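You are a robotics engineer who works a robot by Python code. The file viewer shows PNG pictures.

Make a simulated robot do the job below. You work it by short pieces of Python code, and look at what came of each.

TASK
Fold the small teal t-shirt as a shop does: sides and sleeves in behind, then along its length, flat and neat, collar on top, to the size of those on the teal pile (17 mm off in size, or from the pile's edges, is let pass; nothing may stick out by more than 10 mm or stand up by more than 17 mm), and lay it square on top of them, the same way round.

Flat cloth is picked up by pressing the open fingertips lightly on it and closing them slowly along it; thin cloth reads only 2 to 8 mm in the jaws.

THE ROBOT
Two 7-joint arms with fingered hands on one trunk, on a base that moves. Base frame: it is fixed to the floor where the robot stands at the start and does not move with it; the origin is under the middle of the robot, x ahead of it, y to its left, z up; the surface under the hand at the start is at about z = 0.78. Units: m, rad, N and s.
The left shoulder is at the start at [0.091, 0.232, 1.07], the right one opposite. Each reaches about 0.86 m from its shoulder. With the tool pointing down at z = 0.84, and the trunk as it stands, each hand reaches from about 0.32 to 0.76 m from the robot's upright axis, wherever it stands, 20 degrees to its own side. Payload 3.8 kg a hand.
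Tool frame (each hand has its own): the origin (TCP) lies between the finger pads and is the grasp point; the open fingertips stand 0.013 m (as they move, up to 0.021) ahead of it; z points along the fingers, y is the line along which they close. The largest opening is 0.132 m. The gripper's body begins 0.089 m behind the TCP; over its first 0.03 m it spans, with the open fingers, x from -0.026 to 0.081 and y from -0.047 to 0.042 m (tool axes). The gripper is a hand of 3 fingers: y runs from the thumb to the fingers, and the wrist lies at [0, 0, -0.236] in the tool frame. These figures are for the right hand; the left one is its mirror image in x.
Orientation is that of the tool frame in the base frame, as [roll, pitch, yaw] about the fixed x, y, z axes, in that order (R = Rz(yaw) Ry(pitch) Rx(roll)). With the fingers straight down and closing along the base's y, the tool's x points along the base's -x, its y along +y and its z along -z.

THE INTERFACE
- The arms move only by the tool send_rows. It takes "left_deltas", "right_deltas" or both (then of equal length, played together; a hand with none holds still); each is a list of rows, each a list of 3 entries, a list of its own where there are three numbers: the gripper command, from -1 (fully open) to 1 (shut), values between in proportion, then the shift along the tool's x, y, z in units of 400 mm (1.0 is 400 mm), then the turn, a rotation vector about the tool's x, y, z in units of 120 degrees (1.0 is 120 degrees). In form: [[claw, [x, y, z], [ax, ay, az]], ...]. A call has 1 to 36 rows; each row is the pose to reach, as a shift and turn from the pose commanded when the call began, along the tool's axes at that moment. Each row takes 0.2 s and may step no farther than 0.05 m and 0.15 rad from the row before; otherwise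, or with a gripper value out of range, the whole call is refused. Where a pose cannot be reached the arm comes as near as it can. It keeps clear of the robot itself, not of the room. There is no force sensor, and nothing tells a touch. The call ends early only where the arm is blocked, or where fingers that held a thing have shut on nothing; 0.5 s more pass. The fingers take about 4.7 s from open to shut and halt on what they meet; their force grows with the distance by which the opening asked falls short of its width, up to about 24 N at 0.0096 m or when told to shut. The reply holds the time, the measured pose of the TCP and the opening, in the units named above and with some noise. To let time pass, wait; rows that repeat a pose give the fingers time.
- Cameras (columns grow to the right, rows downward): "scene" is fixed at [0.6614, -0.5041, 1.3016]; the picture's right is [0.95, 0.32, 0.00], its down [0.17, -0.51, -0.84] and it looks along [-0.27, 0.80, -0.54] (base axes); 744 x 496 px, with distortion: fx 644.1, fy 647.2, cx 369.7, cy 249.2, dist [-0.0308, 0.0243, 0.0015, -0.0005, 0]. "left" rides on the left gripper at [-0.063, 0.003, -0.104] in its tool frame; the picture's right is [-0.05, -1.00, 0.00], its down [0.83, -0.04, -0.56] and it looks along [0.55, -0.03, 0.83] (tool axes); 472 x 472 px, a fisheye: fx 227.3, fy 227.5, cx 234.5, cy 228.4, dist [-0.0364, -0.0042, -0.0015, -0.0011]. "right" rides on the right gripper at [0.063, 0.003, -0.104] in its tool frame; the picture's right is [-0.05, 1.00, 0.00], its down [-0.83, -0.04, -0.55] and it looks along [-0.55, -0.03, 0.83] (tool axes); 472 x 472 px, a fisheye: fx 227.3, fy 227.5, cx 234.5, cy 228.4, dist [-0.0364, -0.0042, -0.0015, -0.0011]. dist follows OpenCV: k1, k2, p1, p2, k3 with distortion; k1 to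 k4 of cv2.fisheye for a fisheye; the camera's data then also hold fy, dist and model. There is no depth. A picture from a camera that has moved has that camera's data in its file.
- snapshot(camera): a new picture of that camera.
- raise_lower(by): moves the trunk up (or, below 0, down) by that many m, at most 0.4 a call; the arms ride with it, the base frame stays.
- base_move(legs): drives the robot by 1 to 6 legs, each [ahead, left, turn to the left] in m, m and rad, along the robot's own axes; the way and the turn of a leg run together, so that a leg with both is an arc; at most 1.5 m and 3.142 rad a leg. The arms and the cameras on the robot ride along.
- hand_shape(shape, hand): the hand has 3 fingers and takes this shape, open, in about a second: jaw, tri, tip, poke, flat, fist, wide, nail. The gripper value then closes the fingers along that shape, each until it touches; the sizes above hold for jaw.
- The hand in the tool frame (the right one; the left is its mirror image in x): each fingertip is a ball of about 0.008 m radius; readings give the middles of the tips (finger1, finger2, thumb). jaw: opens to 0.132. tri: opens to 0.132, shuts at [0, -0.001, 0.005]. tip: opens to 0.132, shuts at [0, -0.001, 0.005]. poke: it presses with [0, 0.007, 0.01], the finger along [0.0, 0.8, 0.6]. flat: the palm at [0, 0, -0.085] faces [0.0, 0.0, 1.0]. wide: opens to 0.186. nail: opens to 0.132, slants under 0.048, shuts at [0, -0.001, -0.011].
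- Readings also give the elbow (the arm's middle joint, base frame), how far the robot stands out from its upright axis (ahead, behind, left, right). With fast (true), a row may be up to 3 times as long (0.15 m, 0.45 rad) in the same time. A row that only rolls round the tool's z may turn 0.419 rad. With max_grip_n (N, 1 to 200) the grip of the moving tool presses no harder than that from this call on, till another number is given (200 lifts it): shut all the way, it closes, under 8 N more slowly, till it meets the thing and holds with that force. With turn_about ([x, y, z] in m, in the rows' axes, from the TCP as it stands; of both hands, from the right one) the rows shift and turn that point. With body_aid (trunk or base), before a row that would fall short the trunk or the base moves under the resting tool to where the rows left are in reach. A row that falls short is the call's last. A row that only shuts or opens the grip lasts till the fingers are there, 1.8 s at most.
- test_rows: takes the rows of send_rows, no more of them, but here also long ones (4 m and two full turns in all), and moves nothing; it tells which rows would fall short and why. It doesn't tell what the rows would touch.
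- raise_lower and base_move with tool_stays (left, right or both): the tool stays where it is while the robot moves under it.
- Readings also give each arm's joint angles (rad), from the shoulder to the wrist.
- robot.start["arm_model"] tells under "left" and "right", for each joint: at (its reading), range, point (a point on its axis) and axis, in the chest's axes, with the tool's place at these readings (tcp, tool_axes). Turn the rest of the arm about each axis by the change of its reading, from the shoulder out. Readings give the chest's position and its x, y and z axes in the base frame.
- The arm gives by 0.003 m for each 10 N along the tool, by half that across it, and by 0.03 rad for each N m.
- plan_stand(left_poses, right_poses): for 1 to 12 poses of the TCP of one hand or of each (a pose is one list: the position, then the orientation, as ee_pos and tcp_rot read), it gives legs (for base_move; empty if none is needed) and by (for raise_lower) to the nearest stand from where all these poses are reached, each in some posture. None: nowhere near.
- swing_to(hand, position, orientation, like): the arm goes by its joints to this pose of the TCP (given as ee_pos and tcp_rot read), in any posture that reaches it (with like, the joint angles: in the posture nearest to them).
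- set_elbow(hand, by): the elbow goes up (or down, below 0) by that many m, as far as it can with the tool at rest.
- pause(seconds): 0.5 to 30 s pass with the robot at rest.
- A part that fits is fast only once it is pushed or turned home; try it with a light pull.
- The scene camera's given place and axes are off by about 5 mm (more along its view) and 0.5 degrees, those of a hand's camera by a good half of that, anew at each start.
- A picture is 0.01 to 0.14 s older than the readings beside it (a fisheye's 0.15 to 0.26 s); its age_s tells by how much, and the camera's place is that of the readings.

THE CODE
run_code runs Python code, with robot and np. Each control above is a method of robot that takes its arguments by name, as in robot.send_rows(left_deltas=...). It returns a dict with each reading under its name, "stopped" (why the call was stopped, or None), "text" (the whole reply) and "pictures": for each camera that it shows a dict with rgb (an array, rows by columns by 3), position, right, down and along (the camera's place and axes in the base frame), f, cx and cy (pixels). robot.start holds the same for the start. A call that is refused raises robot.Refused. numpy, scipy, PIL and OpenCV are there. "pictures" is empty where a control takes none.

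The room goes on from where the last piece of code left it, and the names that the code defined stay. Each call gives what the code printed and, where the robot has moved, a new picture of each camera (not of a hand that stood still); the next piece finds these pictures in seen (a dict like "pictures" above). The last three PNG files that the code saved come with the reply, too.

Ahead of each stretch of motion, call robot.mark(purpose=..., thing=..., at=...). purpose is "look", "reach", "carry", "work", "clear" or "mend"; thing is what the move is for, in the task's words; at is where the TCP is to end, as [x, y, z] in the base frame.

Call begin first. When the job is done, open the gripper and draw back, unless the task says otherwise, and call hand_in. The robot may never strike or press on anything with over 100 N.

Request:
begin()

```text
The code runs in /workdir/runs/start0.
time: 0.0
left_ee_pos: [0.4739, 0.182, 1.0243]
left_tcp_rot: [-3.14, -0.009, 3.14]
left_opening: 0.1318
left_shape: jaw
left_fingertips: [[-0.0122, 0.0739, 0.0052], [0.0124, 0.0739, 0.0057], [-0.0006, -0.0742, 0.0044]]
left_joint angles: [2.473, 1.283, -1.499, 1.798, -1.086, 1.695, -0.515]
left_elbow: [0.3089, 0.4253, 1.2109]
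right_ee_pos: [0.4115, -0.1555, 1.0733]
right_tcp_rot: [3.14, 0.006, -3.14]
right_opening: 0.1318
right_shape: jaw
right_fingertips: [[0.0125, 0.0741, 0.0053], [-0.0118, 0.0739, 0.005], [-0.0005, -0.0753, 0.0039]]
right_joint angles: [2.679, 1.292, -1.534, 1.915, 2.213, -1.714, -0.365]
right_elbow: [0.2851, -0.42, 1.2491]
trunk travel left (down, up): [-0.356, 0.125]
robot x, y, heading: [-0.0007, -0.0006, 0.003]
stands out: [0.56, 0.28, 0.5, 0.49]
chest position: [0.0455, 0.0001, 1.055]
chest axes: [[0.8783, 0.0, -0.4781], [0.0, 1.0, 0.0], [0.4781, 0.0, 0.8783]]
at 0 s; pictures: scene, right, left
```

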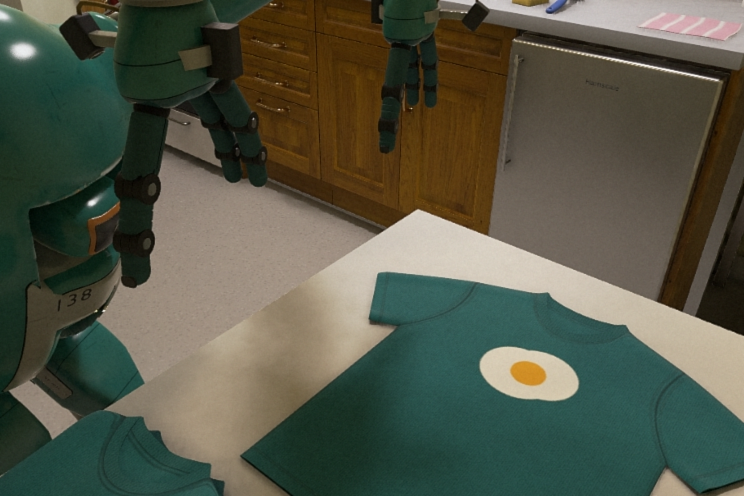

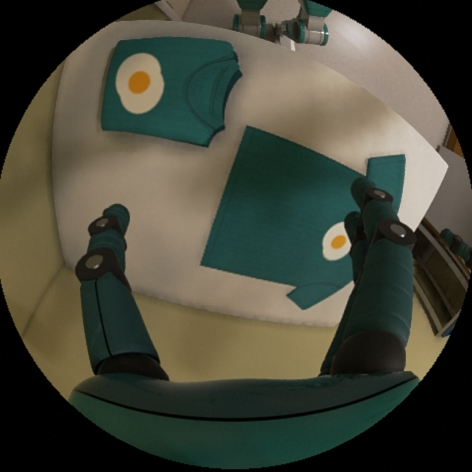

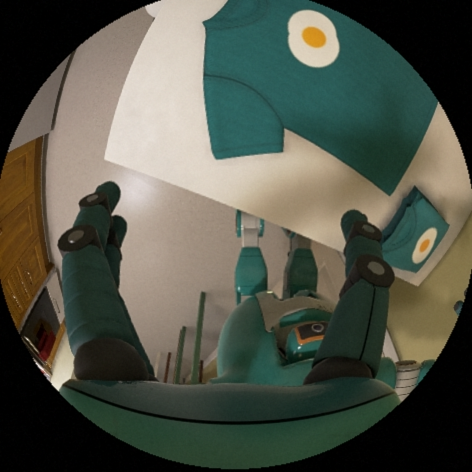

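```python
import numpy as np, cv2, json
from PIL import Image
S=robot.start
print(S.keys())
for k,v in S['pictures'].items():
    print(k,{a:(b if a!='rgb' else b.shape) for a,b in v.items()})
print(S['arm_model'])
print(S['text'])
for k,v in S['pictures'].items():
    Image.fromarray(v['rgb']).resize((v['rgb'].shape[1]*2,v['rgb'].shape[0]*2),Image.LANCZOS).save(f's_{k}.png')
```

```text
dict_keys(['stopped', 'text', 'time', 'left_ee_pos', 'left_tcp_rot', 'left_opening', 'left_shape', 'left_fingertips', 'left_joint angles', 'left_elbow', 'right_ee_pos', 'right_tcp_rot', 'right_opening', 'right_shape', 'right_fingertips', 'right_joint angles', 'right_elbow', 'trunk travel left (down, up)', 'robot x, y, heading', 'stands out', 'chest position', 'chest axes', 'pictures', 'arm_model'])
scene {'position': array([ 0.6614, -0.5041,  1.3016]), 'right': array([0.9477, 0.3191, 0.    ]), 'down': array([ 0.1725, -0.5125, -0.8412]), 'along': array([-0.2684,  0.7972, -0.5407]), 'f': 644.1, 'cx': 369.7, 'cy': 249.2, 'fy': 647.2, 'dist': array([-0.0308,  0.0243,  0.0015, -0.0005,  0.    ]), 'model': 'radial', 'age_s': 0.121, 'rgb': (496, 744, 3)}
right {'position': array([ 0.3484, -0.1522,  1.1778]), 'right': array([0.0498, 0.9988, 0.0016]), 'down': array([ 0.8281, -0.0421,  0.5591]), 'along': array([ 0.5584, -0.0265, -0.8291]), 'f': 227.3, 'cx': 234.5, 'cy': 228.4, 'fy': 227.5, 'dist': array([-0.0364, -0.0042, -0.0015, -0.0011]), 'model': 'fisheye', 'age_s': 0.24, 'rgb': (472, 472, 3)}
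left {'position': array([0.5382, 0.1857, 1.1273]), 'right': array([ 0.05  , -0.9988,  0.0022]), 'down': array([-0.8254, -0.0401,  0.563 ]), 'along': array([-0.5622, -0.0301, -0.8264]), 'f': 227.3, 'cx': 234.5, 'cy': 228.4, 'fy': 227.5, 'dist': array([-0.0364, -0.0042, -0.0015, -0.0011]), 'model': 'fisheye', 'age_s': 0.224, 'rgb': (472, 472, 3)}
{'left': {'at': [2.47296, 1.28334, -1.49959, 1.79717, -1.08472, 1.69524, -0.51435], 'range': [[-1.15192, 2.96706], [-0.40143, 2.56563], [-2.56563, 2.56563], [0.03491, 2.51327], [-2.86234, 2.86234], [-2.00713, 2.00713], [-3.00197, 3.00197]], 'point': [[0.02, 0.1739, 0.0], [0.0326, 0.2322, 0.0348], [0.0659, 0.2966, 0.0988], [0.157, 0.4254, 0.2629], [0.2052, 0.3574, 0.3176], [0.2801, 0.1824, 0.3864], [0.3059, 0.1823, 0.3378]], 'axis': [[0.0, -0.9553, -0.2955], [-0.7847, -0.1832, 0.5922], [-0.3436, -0.6666, -0.6615], [0.8194, 0.1314, -0.558], [-0.37, 0.8646, -0.3398], [0.7698, 0.4901, 0.4088], [-0.4701, 0.0022, 0.8826]], 'slides': [False, False, False, False, False, False, False], 'tcp': [0.3912, 0.1819, 0.1778], 'tool_axes': [[-0.8826, 0.0021, -0.4701], [0.0029, 1.0, -0.0009], [0.4701, -0.0022, -0.8826]]}, 'right': {'at': [2.67978, 1.29154, -1.53397, 1.91393, 2.21308, -1.71339, -0.36408], 'range': [[-1.15192, 2.96706], [-0.40143, 2.56563], [-2.56563, 2.56563], [0.03491, 2.51327], [-2.86234, 2.86234], [-2.00713, 2.00713], [-3.00197, 3.00197]], 'point': [[0.02, -0.1739, 0.0], [0.0291, -0.2315, 0.0369], [0.0527, -0.2948, 0.1061], [0.1178, -0.4204, 0.2845], [0.1506, -0.3431, 0.3382], [0.1987, -0.1558, 0.3979], [0.2252, -0.1557, 0.3498]], 'axis': [[0.0, -0.9553, 0.2955], [0.8953, -0.1317, -0.4256], [0.2439, -0.6547, 0.7155], [-0.9084, 0.1042, 0.4049], [0.2378, 0.9254, 0.2953], [0.8195, -0.3543, 0.4504], [0.4823, 0.002, -0.876]], 'slides':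 [False, False, False, False, False, False, False], 'tcp': [0.3127, -0.1553, 0.1909], 'tool_axes': [[-0.876, -0.0019, -0.4823], [-0.0027, 1.0, 0.0008], [0.4823, 0.002, -0.876]]}}
time: 0.0
left_ee_pos: [0.4739, 0.182, 1.0243]
left_tcp_rot: [-3.14, -0.009, 3.14]
left_opening: 0.1318
left_shape: jaw
left_fingertips: [[-0.0122, 0.0739, 0.0052], [0.0124, 0.0739, 0.0057], [-0.0006, -0.0742, 0.0044]]
left_joint angles: [2.473, 1.283, -1.499, 1.798, -1.086, 1.695, -0.515]
left_elbow: [0.3089, 0.4253, 1.2109]
right_ee_pos: [0.4115, -0.1555, 1.0733]
right_tcp_rot: [3.14, 0.006, -3.14]
right_opening: 0.1318
right_shape: jaw
right_fingertips: [[0.0125, 0.0741, 0.0053], [-0.0118, 0.0739, 0.005], [-0.0005, -0.0753, 0.0039]]
right_joint angles: [2.679, 1.292, -1.534, 1.915, 2.213, -1.714, -0.365]
right_elbow: [0.2851, -0.42, 1.2491]
trunk travel left (down, up): [-0.356, 0.125]
robot x, y, heading: [-0.0007, -0.0006, 0.003]
stands out: [0.56, 0.28, 0.5, 0.49]
chest position: [0.0455, 0.0001, 1.055]
chest axes: [[0.8783, 0.0, -0.4781], [0.0, 1.0, 0.0], [0.4781, 0.0, 0.8783]]
at 0 s; pictures: s_scene.png, s_right.png, s_left.png
```

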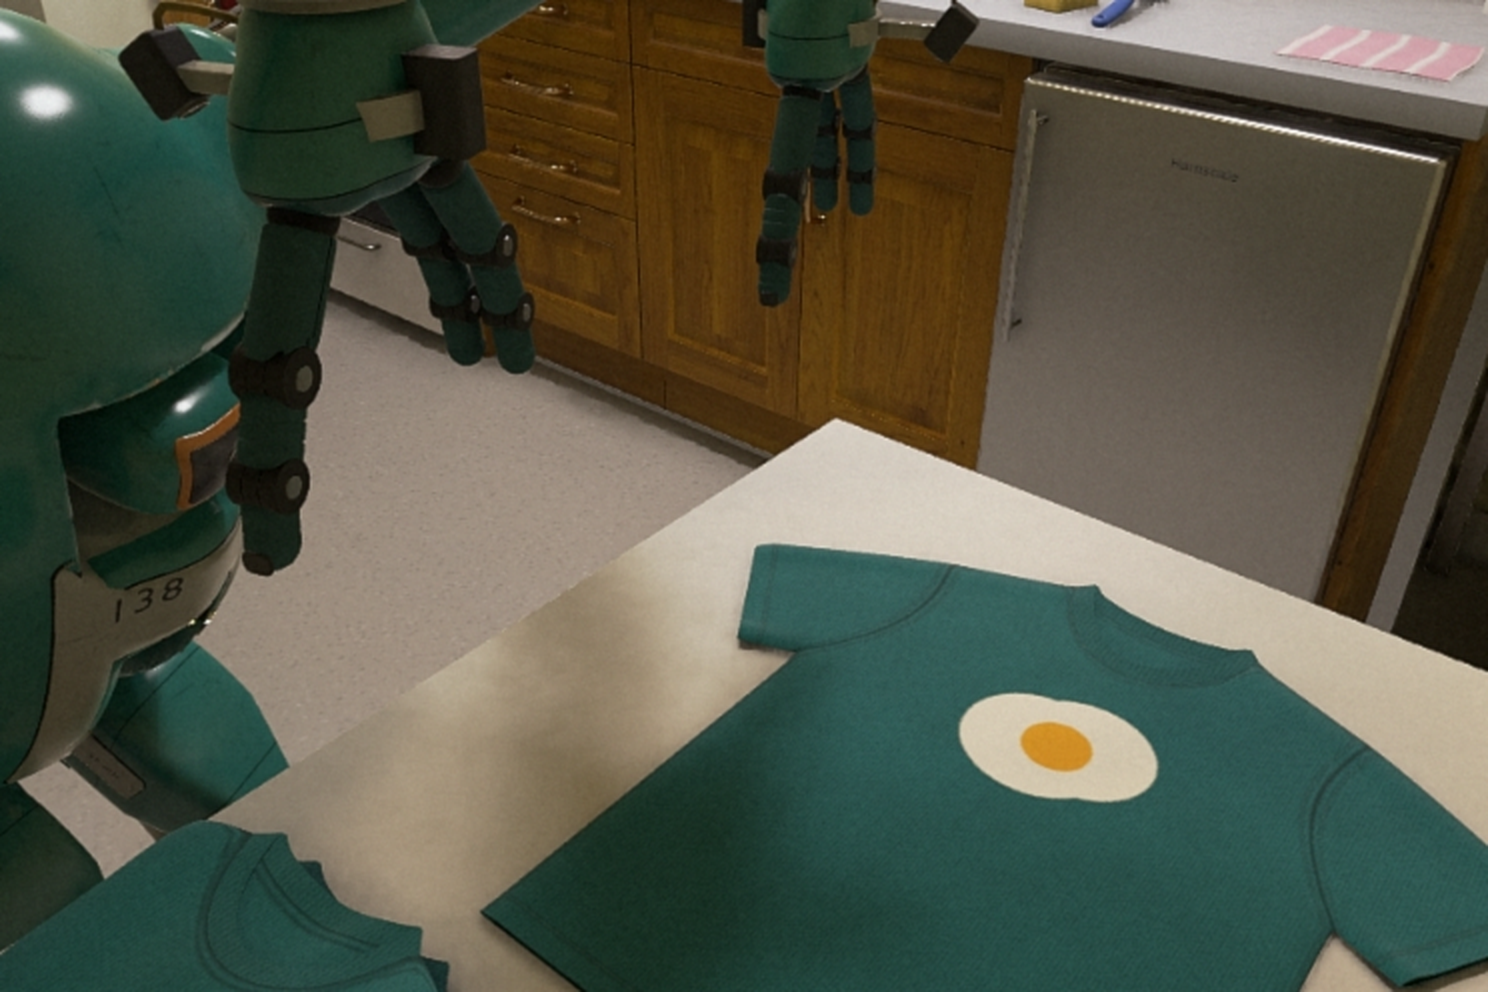

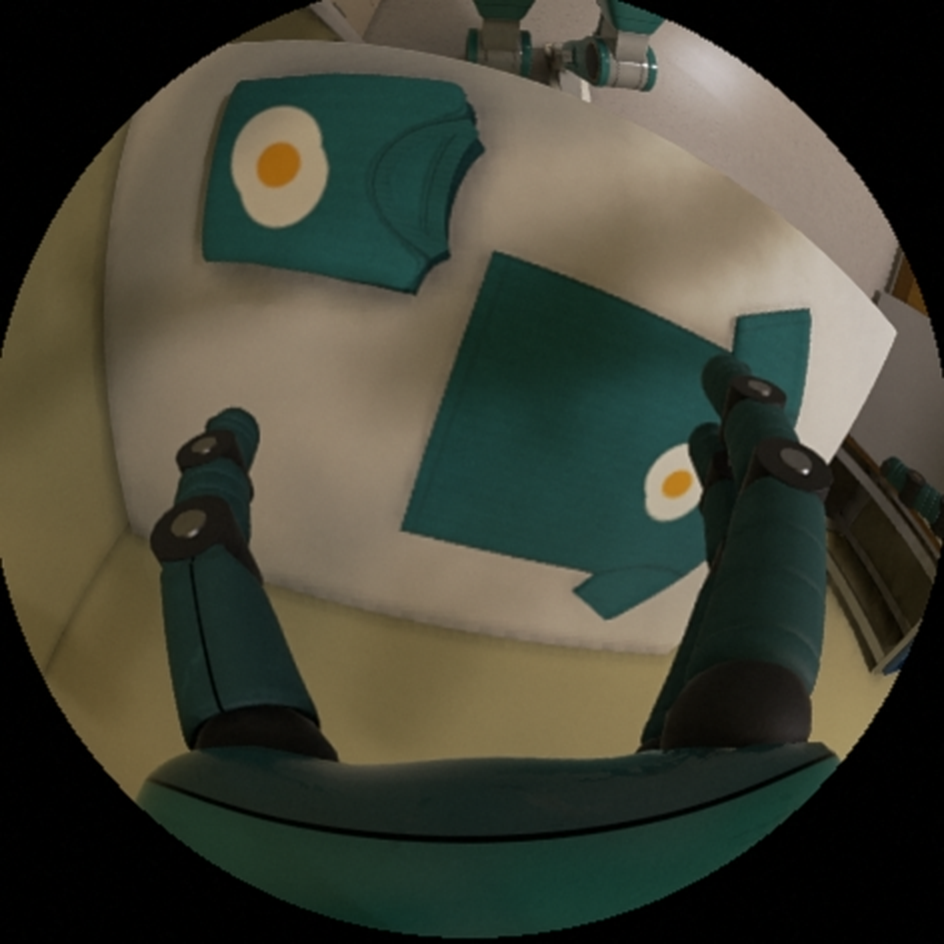

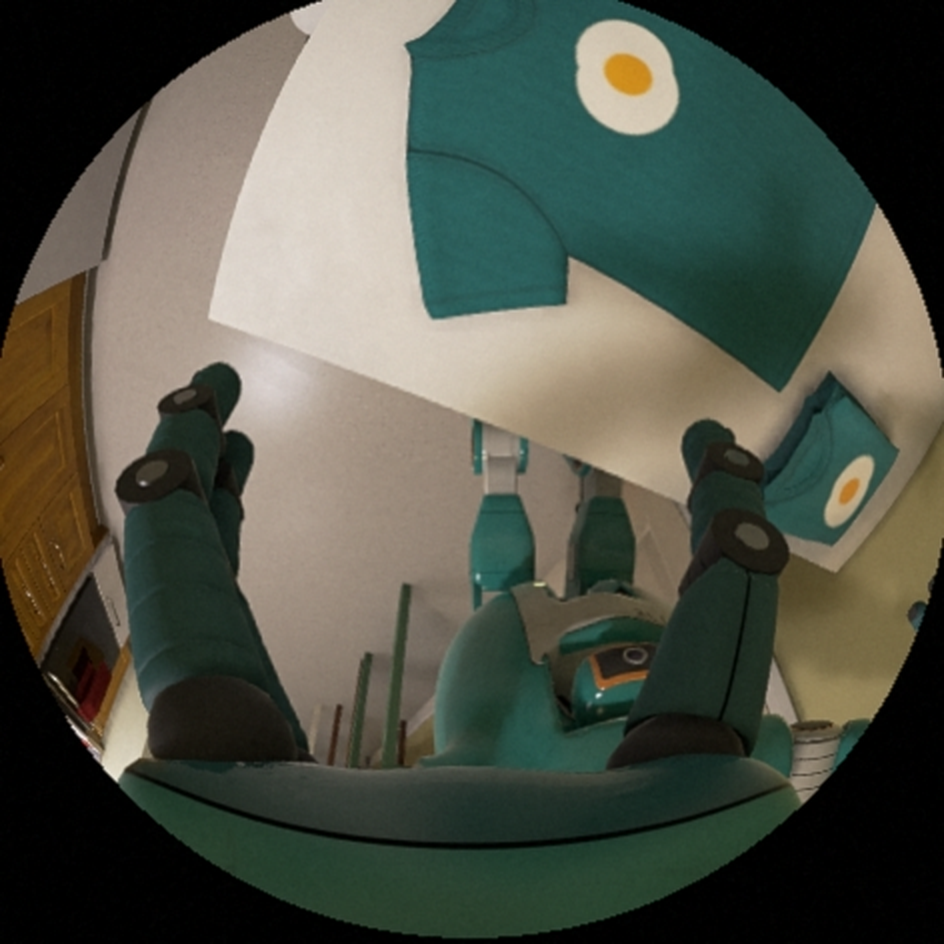

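```python
from scipy.spatial.transform import Rotation as Rot
def proj(c,P):
    P=np.asarray(P,float); sh=P.shape[:-1]; P=P.reshape(-1,3)-c['position']
    x=P@c['right']; y=P@c['down']; z=P@c['along']; d=c['dist']
    if c['model']=='fisheye':
        r=np.hypot(x,y); th=np.arctan2(r,z)
        td=th*(1+d[0]*th**2+d[1]*th**4+d[2]*th**6+d[3]*th**8)
        u=td*x/np.maximum(r,1e-9); v=td*y/np.maximum(r,1e-9)
        bad=th>1.3
    else:
        a=x/z;b=y/z;r2=a*a+b*b;k=1+d[0]*r2+d[1]*r2**2+d[4]*r2**3
        u=a*k+2*d[2]*a*b+d[3]*(r2+2*a*a); v=b*k+d[2]*(r2+2*b*b)+2*d[3]*a*b
        bad=(z<=0)|(r2>1.2)
    o=np.stack([u*c['f']+c['cx'],v*c['fy']+c['cy']],-1); o[bad]=-1000
    return o.reshape(sh+(2,))
def ray(c,uv):
    K=np.array([[c['f'],0,c['cx']],[0,c['fy'],c['cy']],[0,0,1]])
    p=np.array(uv,float).reshape(-1,1,2)
    if c['model']=='fisheye': q=cv2.fisheye.undistortPoints(p,K,np.array(c['dist'],float))
    else: q=cv2.undistortPoints(p,K,np.array(c['dist'],float))
    q=q.reshape(-1,2)
    d=q[:,:1]*c['right']+q[:,1:]*c['down']+c['along']
    return d/np.linalg.norm(d,axis=1,keepdims=True)
def onz(c,uv,z):
    d=ray(c,uv); t=(z-c['position'][2])/d[:,2]
    return c['position']+d*t[:,None]
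def tri(obs):
    A=np.zeros((3,3));b=np.zeros(3)
    for c,uv in obs:
        d=ray(c,uv)[0];M=np.eye(3)-np.outer(d,d);A+=M;b+=M@c['position']
    p=np.linalg.solve(A,b)
    return p,[np.round(proj(c,p)-np.array(uv),1) for c,uv in obs]
def ortho(c,z,x0=0.1,x1=1.0,y0=-0.6,y1=0.55,res=0.001,grid=True):
    # up = +x , left = +y
    xs=np.arange(x1,x0,-res); ys=np.arange(y1,y0,-res)
    X,Y=np.meshgrid(xs,ys,indexing='ij')
    uv=proj(c,np.stack([X,Y,np.full_like(X,z)],-1)).astype(np.float32)
    im=cv2.remap(c['rgb'],uv[...,0],uv[...,1],cv2.INTER_CUBIC).copy()
    if grid:
        for x in np.arange(np.ceil(x0*10)/10,x1,0.1):
            r=int(round((x1-x)/res)); 
            if r<im.shape[0]: im[r,::3]=(255,255,0); cv2.putText(im,f'{x:.1f}',(2,r-2),0,0.45,(255,255,0),1)
        for y in np.arange(np.ceil(y0*10)/10,y1,0.1):
            r=int(round((y1-y)/res)); 
            if r<im.shape[1]: im[::3,r]=(255,255,0); cv2.putText(im,f'{y:.1f}',(r+2,12),0,0.45,(255,255,0),1)
    return im
P0=S['pictures']
sc,L,R=P0['scene'],P0['left'],P0['right']
for n,o in dict(corner=[(sc,(418,209)),(L,(104.5,159)),(R,(448,166))],
  hemnear=[(sc,(241,456)),(L,(390.5,195.5)),(R,(247,125.5))],
  yolk=[(sc,(528,373)),(L,(314,37)),(R,(338.5,242))],
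  slv1=[(sc,(378,272.5)),(L,(215,159)),(R,(404.5,154.5))],
  slv2=[(sc,(369,320)),(L,(283,151.5)),(R,(368,158.5))],
  pileyolk=[(L,(425,245.5)),(R,(139,82))]).items():
    print(n,*tri(o))
for k in P0: Image.fromarray(ortho(P0[k],0.78)).save(f'o_{k}.png')
```

```text
corner [0.43964693 0.40853399 0.78439985] [array([ 0.6, -2.8]), array([-0.6,  0.3]), array([-1.6, -0.8])]
hemnear [ 0.40236054 -0.13628526  0.78341377] [array([ 0.6, -3.2]), array([-0.4, -1.1]), array([-2. , -0.7])]
yolk [0.65824724 0.07344084 0.78567444] [array([-0.9, -3.8]), array([-0.3, -2.4]), array([-1.7, -1.7])]
slv1 [0.4347767  0.21065495 0.78563473] [array([ 1.1, -2.9]), array([-0.4, -0.2]), array([-1.7, -1.1])]
slv2 [0.45533507 0.10633466 0.7857405 ] [array([ 0.3, -3.3]), array([-0.6, -1. ]), array([-2., -1.])]
pileyolk [ 0.30202622 -0.30002914  0.82060925] [array([ 0.3, -0.2]), array([ 0.2, -0.5])]
at 0 s; pictures: o_scene.png, o_right.png, o_left.png
```

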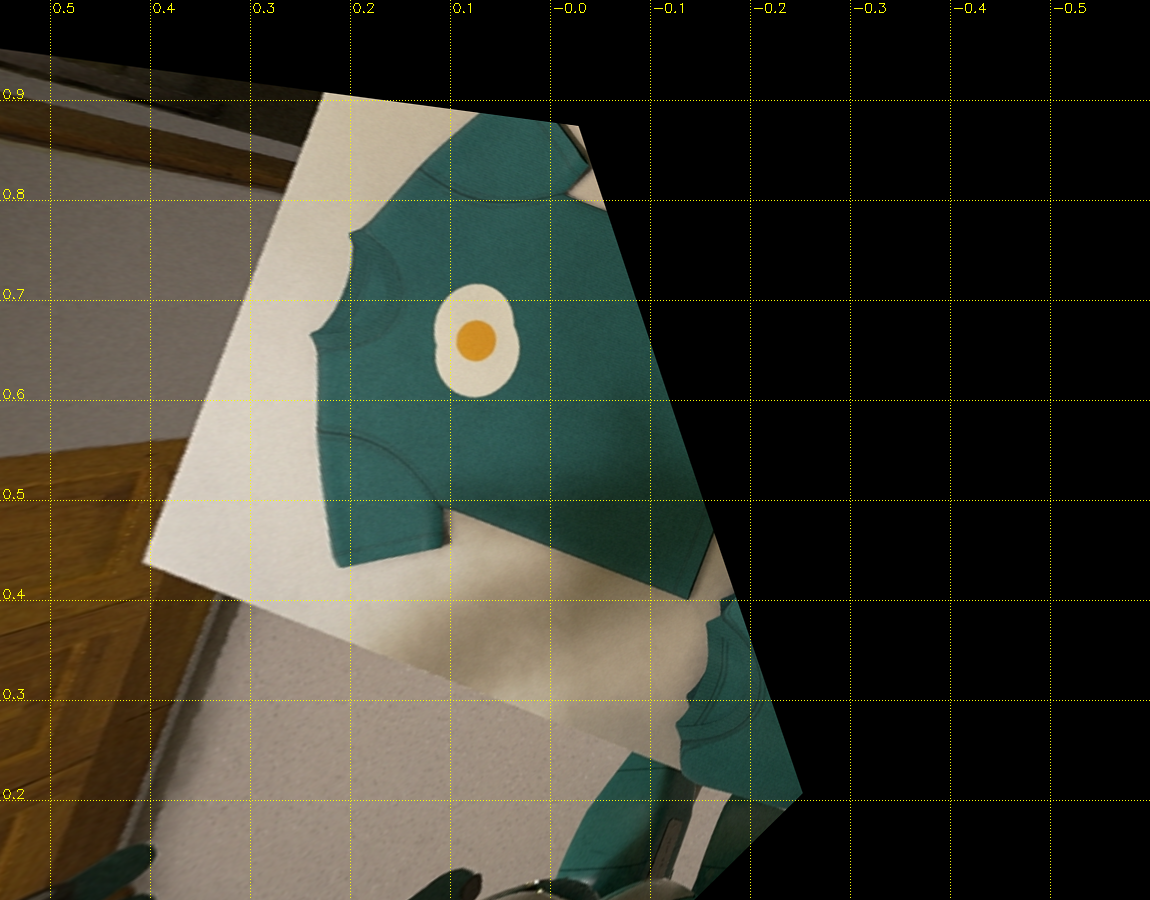

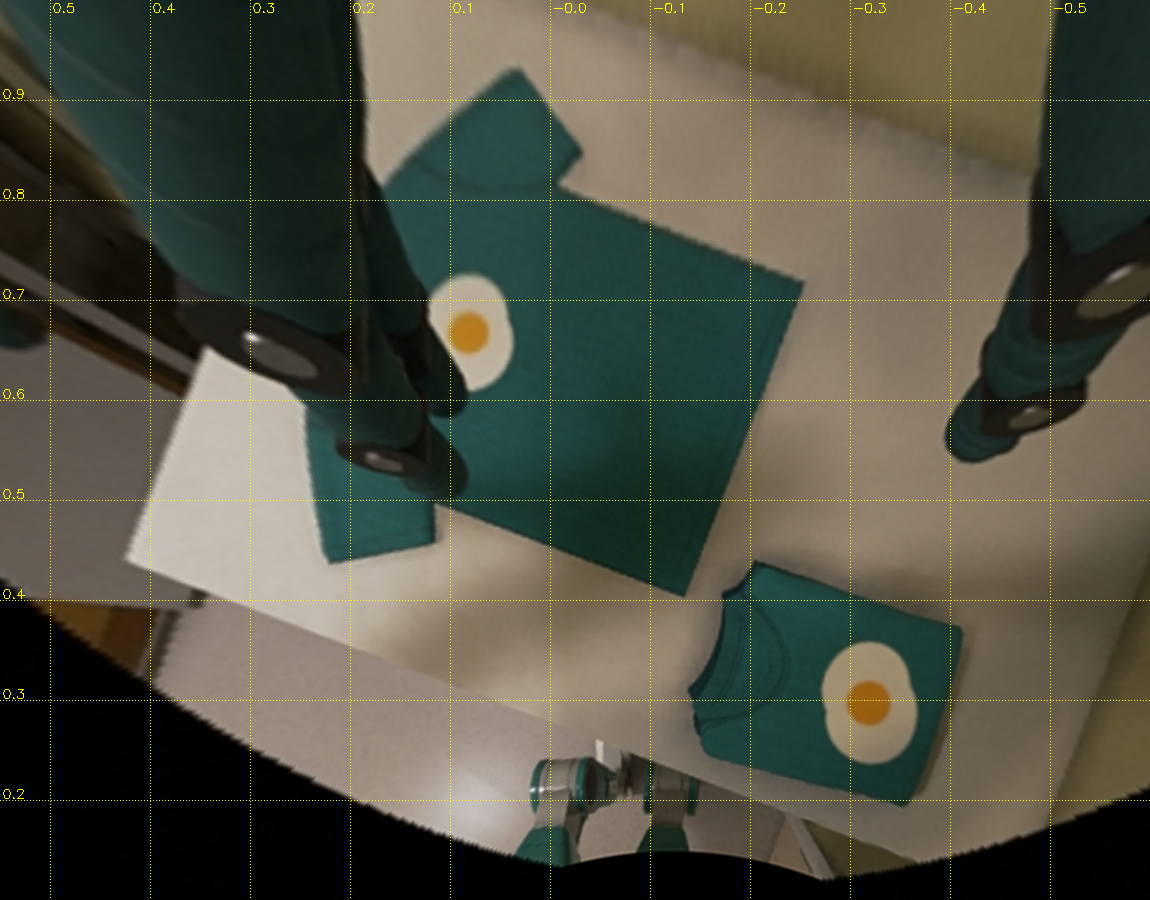

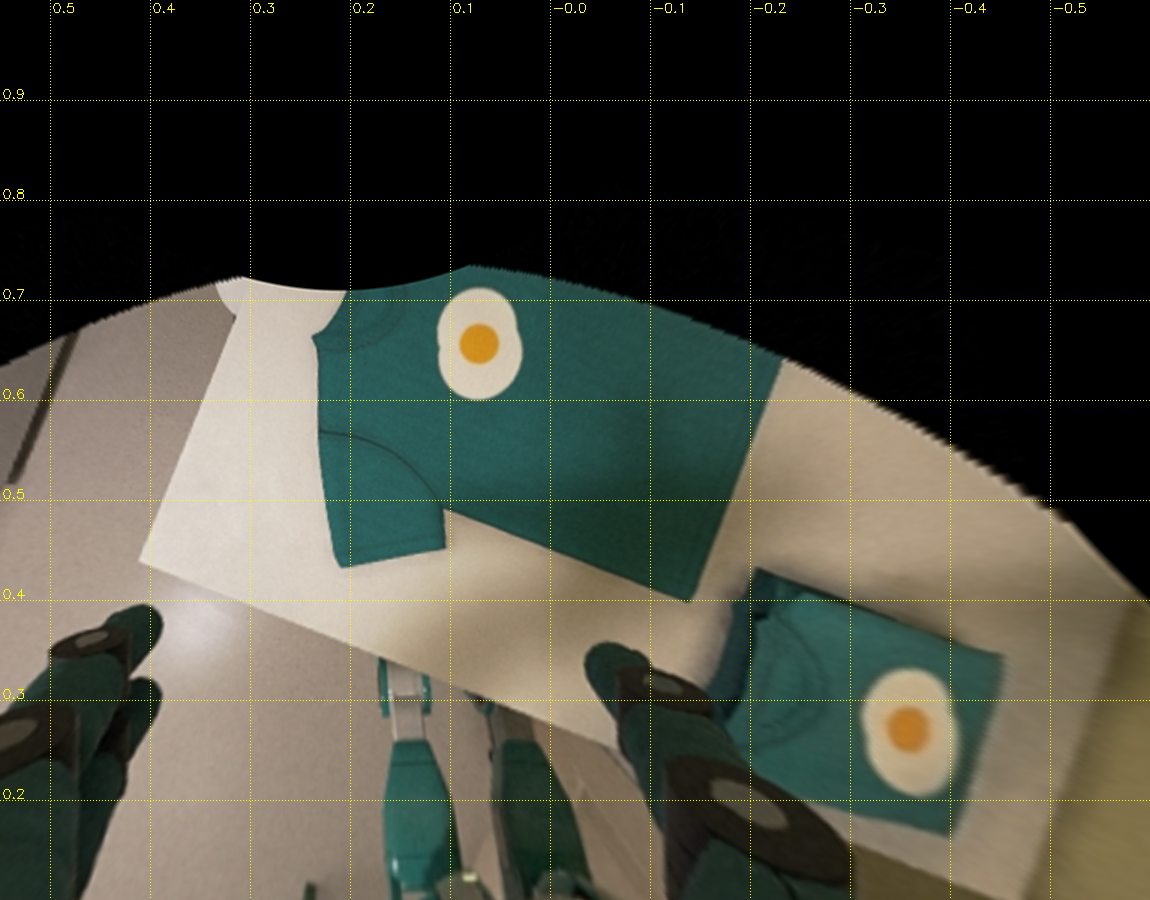

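```python
import time
TH=np.radians(-20.5)
U=np.array([np.cos(TH),np.sin(TH),0]);V=np.array([-np.sin(TH),np.cos(TH),0]);Z=np.array([0,0,1.])
TB=np.stack([U,V,Z],1)
def W(u,v,z): return u*U+v*V+z*Z
def T(p): return np.asarray(p)@TB
def ortho(c,z,u0=0.2,u1=0.95,v0=-0.35,v1=0.6,res=0.001,grid=0.05,gain=1.0):
    us=np.arange(u1,u0,-res); vs=np.arange(v1,v0,-res)
    A,B=np.meshgrid(us,vs,indexing='ij')
    P=A[...,None]*U+B[...,None]*V+z*Z
    uv=proj(c,P).astype(np.float32)
    im=cv2.remap(c['rgb'],uv[...,0],uv[...,1],cv2.INTER_CUBIC)
    im=np.clip(im.astype(float)*gain,0,255).astype(np.uint8).copy()
    if grid:
        for x in np.arange(np.ceil(u0/grid)*grid,u1,grid):
            r=int(round((u1-x)/res))
            if r<im.shape[0]: im[r,::5]=(255,255,0); cv2.putText(im,f'{x:.2f}',(2,r-2),0,0.4,(255,60,60),1)
        for y in np.arange(np.ceil(v0/grid)*grid,v1,grid):
            r=int(round((v1-y)/res))
            if r<im.shape[1]: im[::5,r]=(255,255,0); cv2.putText(im,f'{y:.2f}',(r+2,12),0,0.4,(255,60,60),1)
    return im
def snap(cam,n=1):
    cs=[robot.snapshot(camera=cam)['pictures'][cam] for i in range(n)]
    c=dict(cs[-1]); c['rgb']=np.mean([x['rgb'] for x in cs],0).round().astype(np.uint8)
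    for k in ('position','right','down','along'): c[k]=np.mean([x[k] for x in cs],0)
    return c
def save(im,name,s=1):
    im=Image.fromarray(im)
    if s!=1: im=im.resize((int(im.width*s),int(im.height*s)),Image.LANCZOS)
    im.save(name)
t=time.time()
A0={k:snap(k,4) for k in ('scene','left','right')}
print(time.time()-t)
save(ortho(A0['right'],0.82,0.25,0.55,-0.32,0.05,0.0004,gain=1.6),'pile.png')
save(ortho(A0['scene'],0.785,0.25,0.9,-0.1,0.55,0.0007,gain=1.2),'shirt.png')
save(np.clip(A0['scene']['rgb'][380:496,0:330]*1.8,0,255).astype(np.uint8),'z.png',4)
```

```text
6.465043067932129
at 0 s; pictures: pile.png, shirt.png, z.png
```

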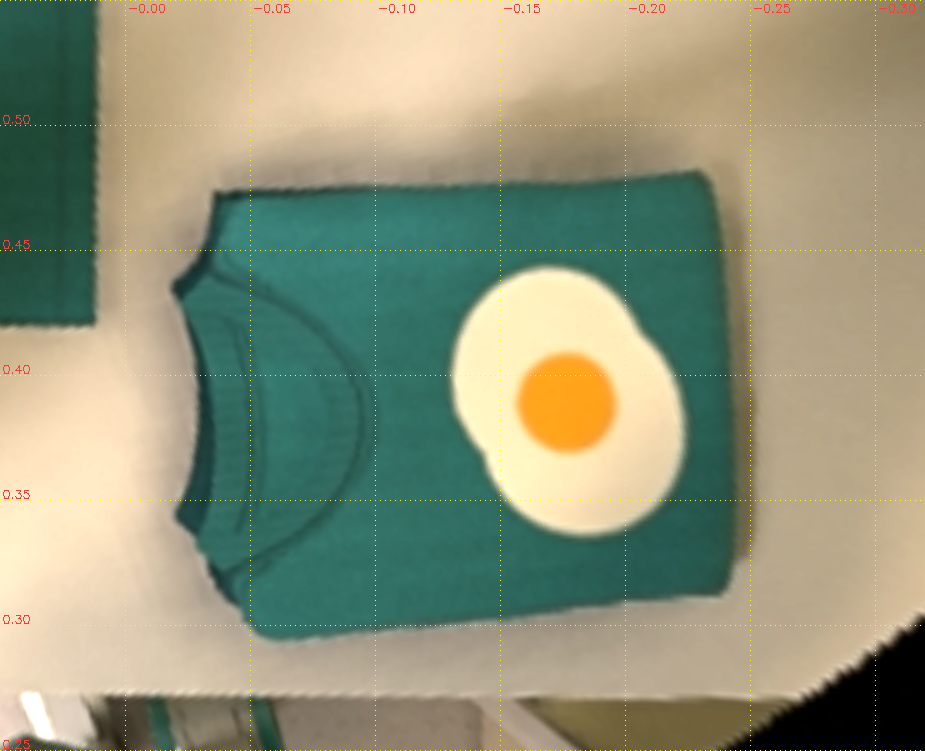

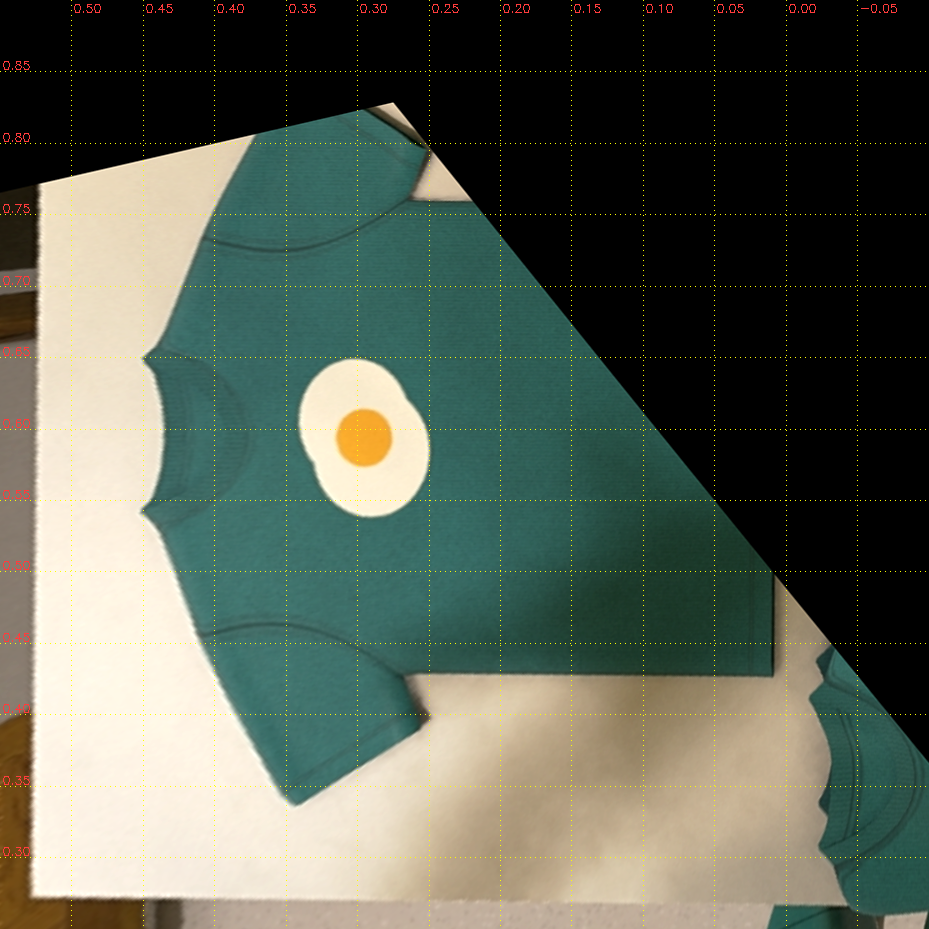

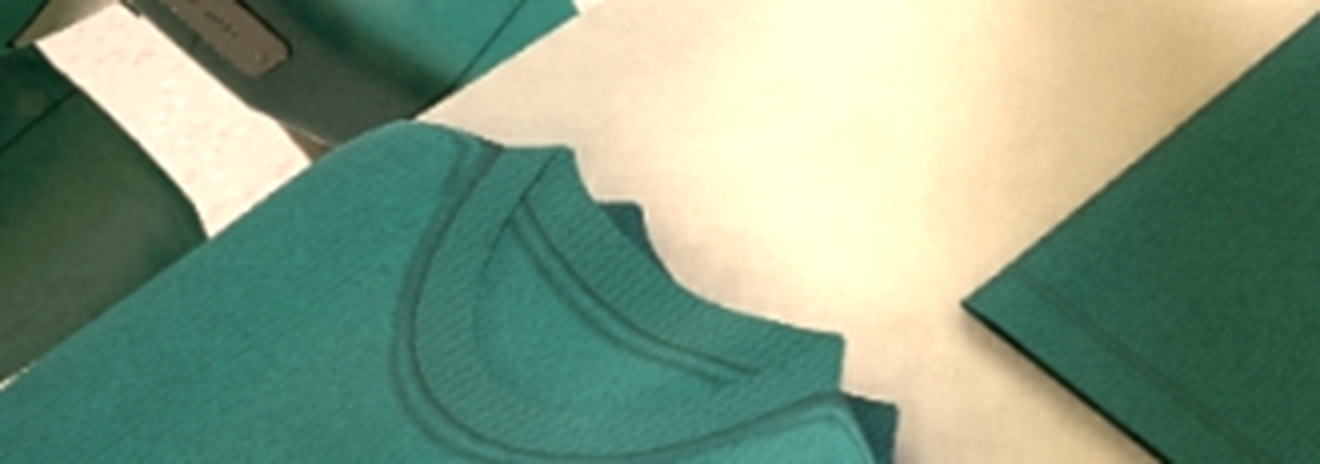

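```python
im=A0['scene']['rgb'].astype(float)
def zoom(c,box,s=8,g=1.8):
    x0,y0,x1,y1=box
    a=np.clip(c['rgb'][y0:y1,x0:x1].astype(float)*g,0,255).astype(np.uint8)
    return cv2.resize(a,None,fx=s,fy=s,interpolation=cv2.INTER_CUBIC)
save(np.hstack([zoom(A0['scene'],(230,436,310,496),g=2.5),zoom(A0['scene'],(664,436,744,496),g=2.2)]),'z1.png')
save(np.hstack([zoom(A0['scene'],(525,280,640,355),6),zoom(A0['scene'],(355,260,440,335),6)]),'z2.png')
save(zoom(A0['left'],(365,170,465,290),8,2.2),'z3.png')
print([m for m in dir(robot) if not m.startswith('_')])
```

```text
['Refused', 'start']
at 0 s; pictures: z1.png, z2.png, z3.png
```

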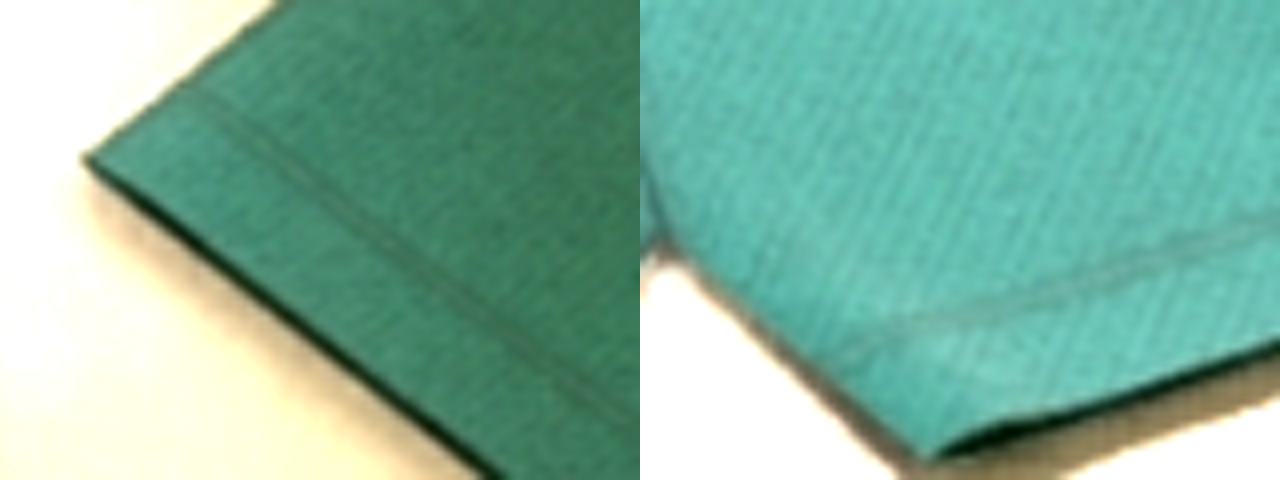

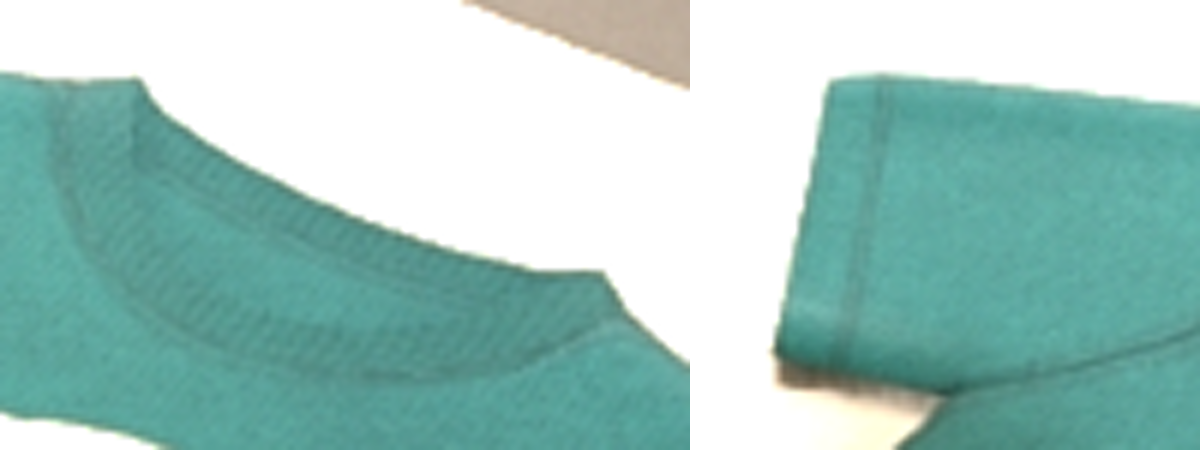

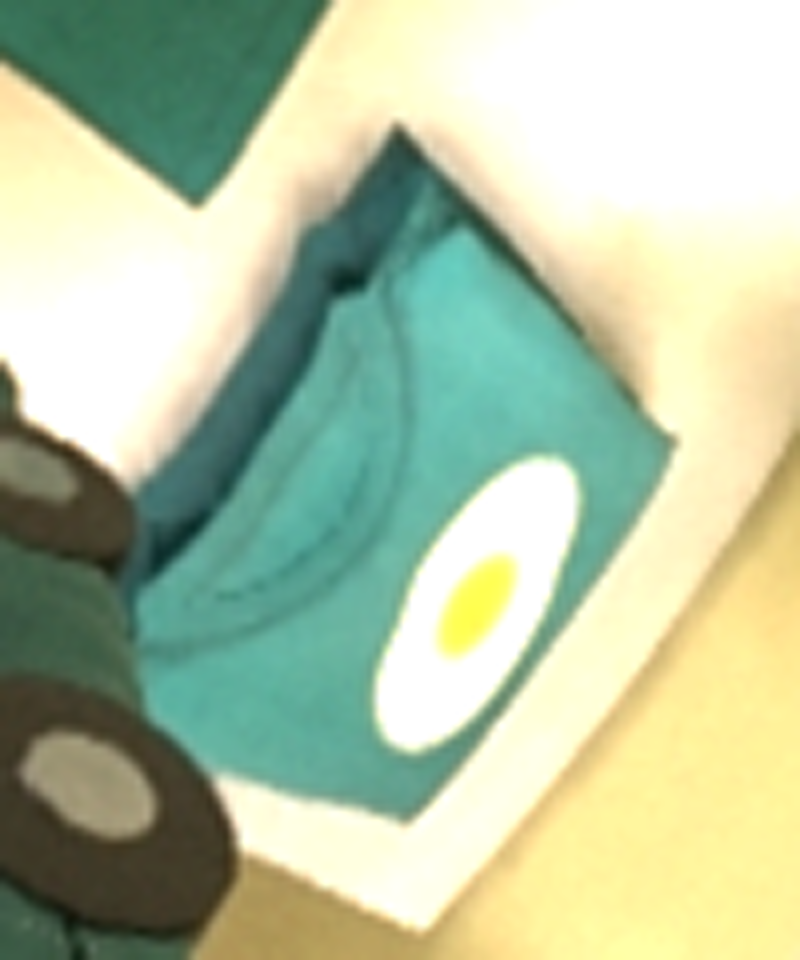

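```python
from scipy.spatial.transform import Slerp
def RM(rpy): return Rot.from_euler('xyz',rpy).as_matrix()
last=S
cmd={h:(np.array(S[h+'_ee_pos']),RM(S[h+'_tcp_rot'])) for h in ('left','right')}
grip={'left':-1.,'right':-1.}
def g_of(op): return float(np.clip(1-2*op/0.132,-1,1))
def rows_for(h,poses,base=None):
    p0,R0=base or cmd[h]; out=[]
    for (p,Rm,g) in poses:
        out.append([float(g),(R0.T@(p-p0)/0.4).tolist(),(Rot.from_matrix(R0.T@Rm).as_rotvec()/np.radians(120)).tolist()])
    return out
def rotv(ax,deg): return Rot.from_rotvec(np.asarray(ax)*np.radians(deg)).as_matrix()
RA=np.stack([-V,-U,-Z],1)
def RAt(phi): return rotv(V,-phi)@RA     # tool z leans to +U
print(RAt(45)[:,2]@TB)
def test(Lp=None,Rp=None):
    kw={}
    if Lp: kw['left_deltas']=rows_for('left',Lp)
    if Rp: kw['right_deltas']=rows_for('right',Rp)
    r=robot.test_rows(**kw); print(r['text']); return r
vL,vR=0.399,0.028
for u0 in (0.46,0.50):
    way=[(0.508,0.86,0),(0.508,0.795,0),(0.508,0.95,15),(u0,1.16,40),(u0+0.09,1.06,40),(u0+0.174,0.97,40),(u0+0.09,0.88,42),(u0,0.80,45)]
    test([(W(u,vL,z),RAt(f),0) for u,z,f in way],[(W(u,vR,z),RAt(f),0) for u,z,f in way])
```

```text
[ 7.07106781e-01  3.85484520e-17 -7.07106781e-01]
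every row is in reach
left fingertips at the last pose, as now bent (base frame): [[0.529, 0.241, 0.744], [0.521, 0.218, 0.744], [0.623, 0.193, 0.85]]
right fingertips at the last pose, as now bent (base frame): [[0.39, -0.129, 0.744], [0.399, -0.106, 0.744], [0.493, -0.154, 0.85]]
every row is in reach
left fingertips at the last pose, as now bent (base frame): [[0.567, 0.227, 0.744], [0.558, 0.204, 0.744], [0.661, 0.179, 0.85]]
right fingertips at the last pose, as now bent (base frame): [[0.428, -0.143, 0.744], [0.436, -0.12, 0.744], [0.53, -0.168, 0.85]]
at 0 s; pictures: scene
```

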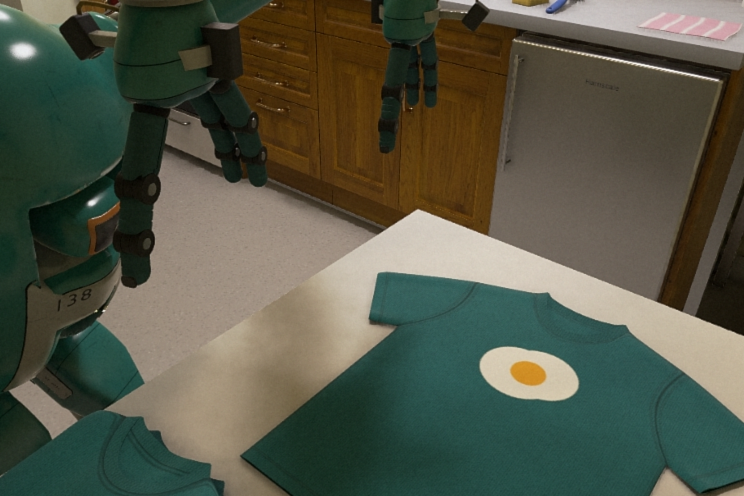

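```python
from scipy.interpolate import PchipInterpolator
def interp(h,ways,n,ease=True,ts=None):
    p0,R0=cmd[h]; ps=[p0]+[w[0] for w in ways]; Rs=[R0]+[w[1] for w in ways]; gs=[grip[h]]+[w[2] for w in ways]
    ts=np.linspace(0,1,len(ps)) if ts is None else np.array([0]+list(ts))
    s=np.arange(1,n+1)/n
    if ease: s=0.5*s+0.5*(s*s*(3-2*s))
    P=PchipInterpolator(ts,np.array(ps))(s) if len(ps)>2 else p0+(ps[1]-p0)*s[:,None]
    RR=Slerp(ts,Rot.from_matrix(np.array(Rs)))(np.clip(s,0,1)).as_matrix()
    G=np.interp(s,ts,gs)
    return [(P[i],RR[i],G[i]) for i in range(n)]
def report(r):
    print('t',r['time'],'stopped',r['stopped'])
    for h in ('left','right'):
        p=np.array(r[h+'_ee_pos']); Rm=RM(r[h+'_tcp_rot'])
        print(h,'uvz',np.round(T(p),4),'err mm',np.round(T(p-cmd[h][0])*1000,1),'rot err',np.round(Rot.from_matrix(Rm@cmd[h][1].T).as_rotvec()@TB,3),'open',r[h+'_opening'])
        print('   tips',r[h+'_fingertips'],'tip z',np.round([(p+Rm@np.array(t))[2] for t in r[h+'_fingertips']],4))
def send(Lp=None,Rp=None,quiet=False,**kw):
    global last
    if Lp: kw['left_deltas']=rows_for('left',Lp)
    if Rp: kw['right_deltas']=rows_for('right',Rp)
    r=robot.send_rows(**kw); last=r
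    for h,Pp in (('left',Lp),('right',Rp)):
        if Pp:
            cmd[h]=(Pp[-1][0].copy(),Pp[-1][1].copy()); grip[h]=Pp[-1][2]
    if r['stopped']: print(r['text'])
    if not quiet: report(r)
    return r
def go(Lw=None,Rw=None,n=10,ease=True,ts=None,**kw):
    return send(interp('left',Lw,n,ease,ts) if Lw else None,interp('right',Rw,n,ease,ts) if Rw else None,**kw)
uF=0.508
g=g_of(0.05)
robot.mark(purpose='reach',thing='small teal t-shirt, near fold line at shoulder and hem',at=W(uF,vR,0.797).tolist())
r=go([(W(uF,vL,0.845),RA,g)],[(W(uF,vR,0.845),RA,g)],n=15)
print(r['text'])
```

```text
t 3.6 stopped None
left uvz [0.5079 0.3989 0.8447] err mm [-0.1 -0.1 -0.3] rot err [-0.     0.006  0.002] open 0.049
   tips [[-0.011, 0.0323, 0.0051], [0.0122, 0.0315, 0.0048], [0.0002, -0.0329, 0.0044]] tip z [0.8398 0.8401 0.8401]
right uvz [0.5074 0.0281 0.8451] err mm [-0.6  0.1  0.1] rot err [-0.004 -0.001 -0.001] open 0.049
   tips [[0.0116, 0.033, 0.0051], [-0.012, 0.033, 0.0046], [0.0002, -0.0332, 0.0037]] tip z [0.84   0.8404 0.8414]
time: 3.6
left_ee_pos: [0.6154, 0.1958, 0.8447]
left_tcp_rot: [3.136, 0.0, -1.927]
left_opening: 0.049
left_shape: jaw
left_fingertips: [[-0.011, 0.0323, 0.0051], [0.0122, 0.0315, 0.0048], [0.0002, -0.0329, 0.0044]]
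left_joint angles: [2.185, 1.005, -1.717, 1.321, -1.257, 1.367, 0.368]
left_elbow: [0.3778, 0.3679, 1.1341]
right_ee_pos: [0.4851, -0.1514, 0.8451]
right_tcp_rot: [-3.141, -0.004, -1.93]
right_opening: 0.049
right_shape: jaw
right_fingertips: [[0.0116, 0.033, 0.0051], [-0.012, 0.033, 0.0046], [0.0002, -0.0332, 0.0037]]
right_joint angles: [2.157, 1.168, -1.587, 1.93, 1.756, -1.363, -1.585]
right_elbow: [0.352, -0.4119, 1.138]
left joints allow a turn about the tool's z of: [3.316, -2.967]
right joints allow a turn about the tool's z of: [4.887, -1.396]
trunk travel left (down, up): [-0.356, 0.125]
robot x, y, heading: [-0.0007, -0.0006, 0.003]
stands out: [0.69, 0.28, 0.45, 0.49]
chest position: [0.0453, 0.0002, 1.0554]
chest axes: [[0.8787, 0.0, -0.4774], [0.0, 1.0, -0.0001], [0.4774, 0.0001, 0.8787]]
at 4 s; pictures: scene, right, left
```

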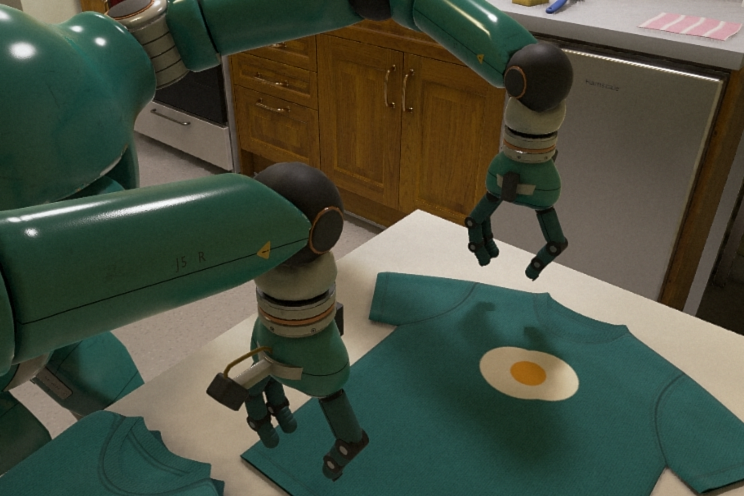

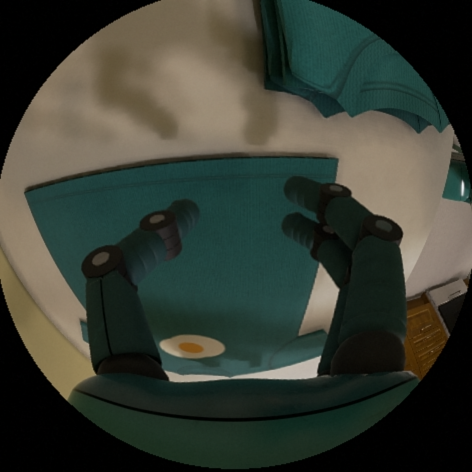

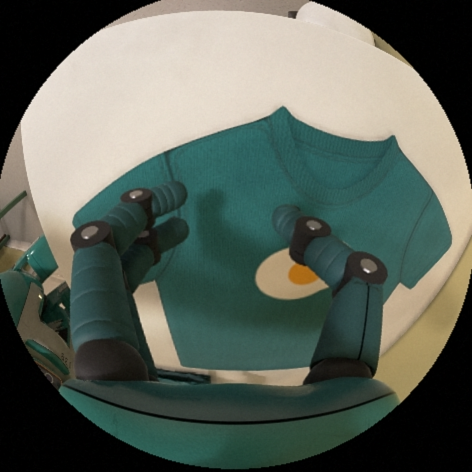

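```python
A1={k:snap(k,3) for k in ('scene','left','right')}
save(ortho(A1['left'],0.784,0.3,0.9,0.2,0.56,0.0006,gain=1.2),'l.png')
save(ortho(A1['right'],0.784,0.25,0.85,-0.14,0.22,0.0006,gain=1.6),'r.png')
save(np.hstack([zoom(A1['right'],(220,0,472,200),3,1.8),zoom(A1['left'],(220,60,472,260),3,1.3)]),'z.png')
```

```text
at 4 s; pictures: l.png, r.png, z.png
```

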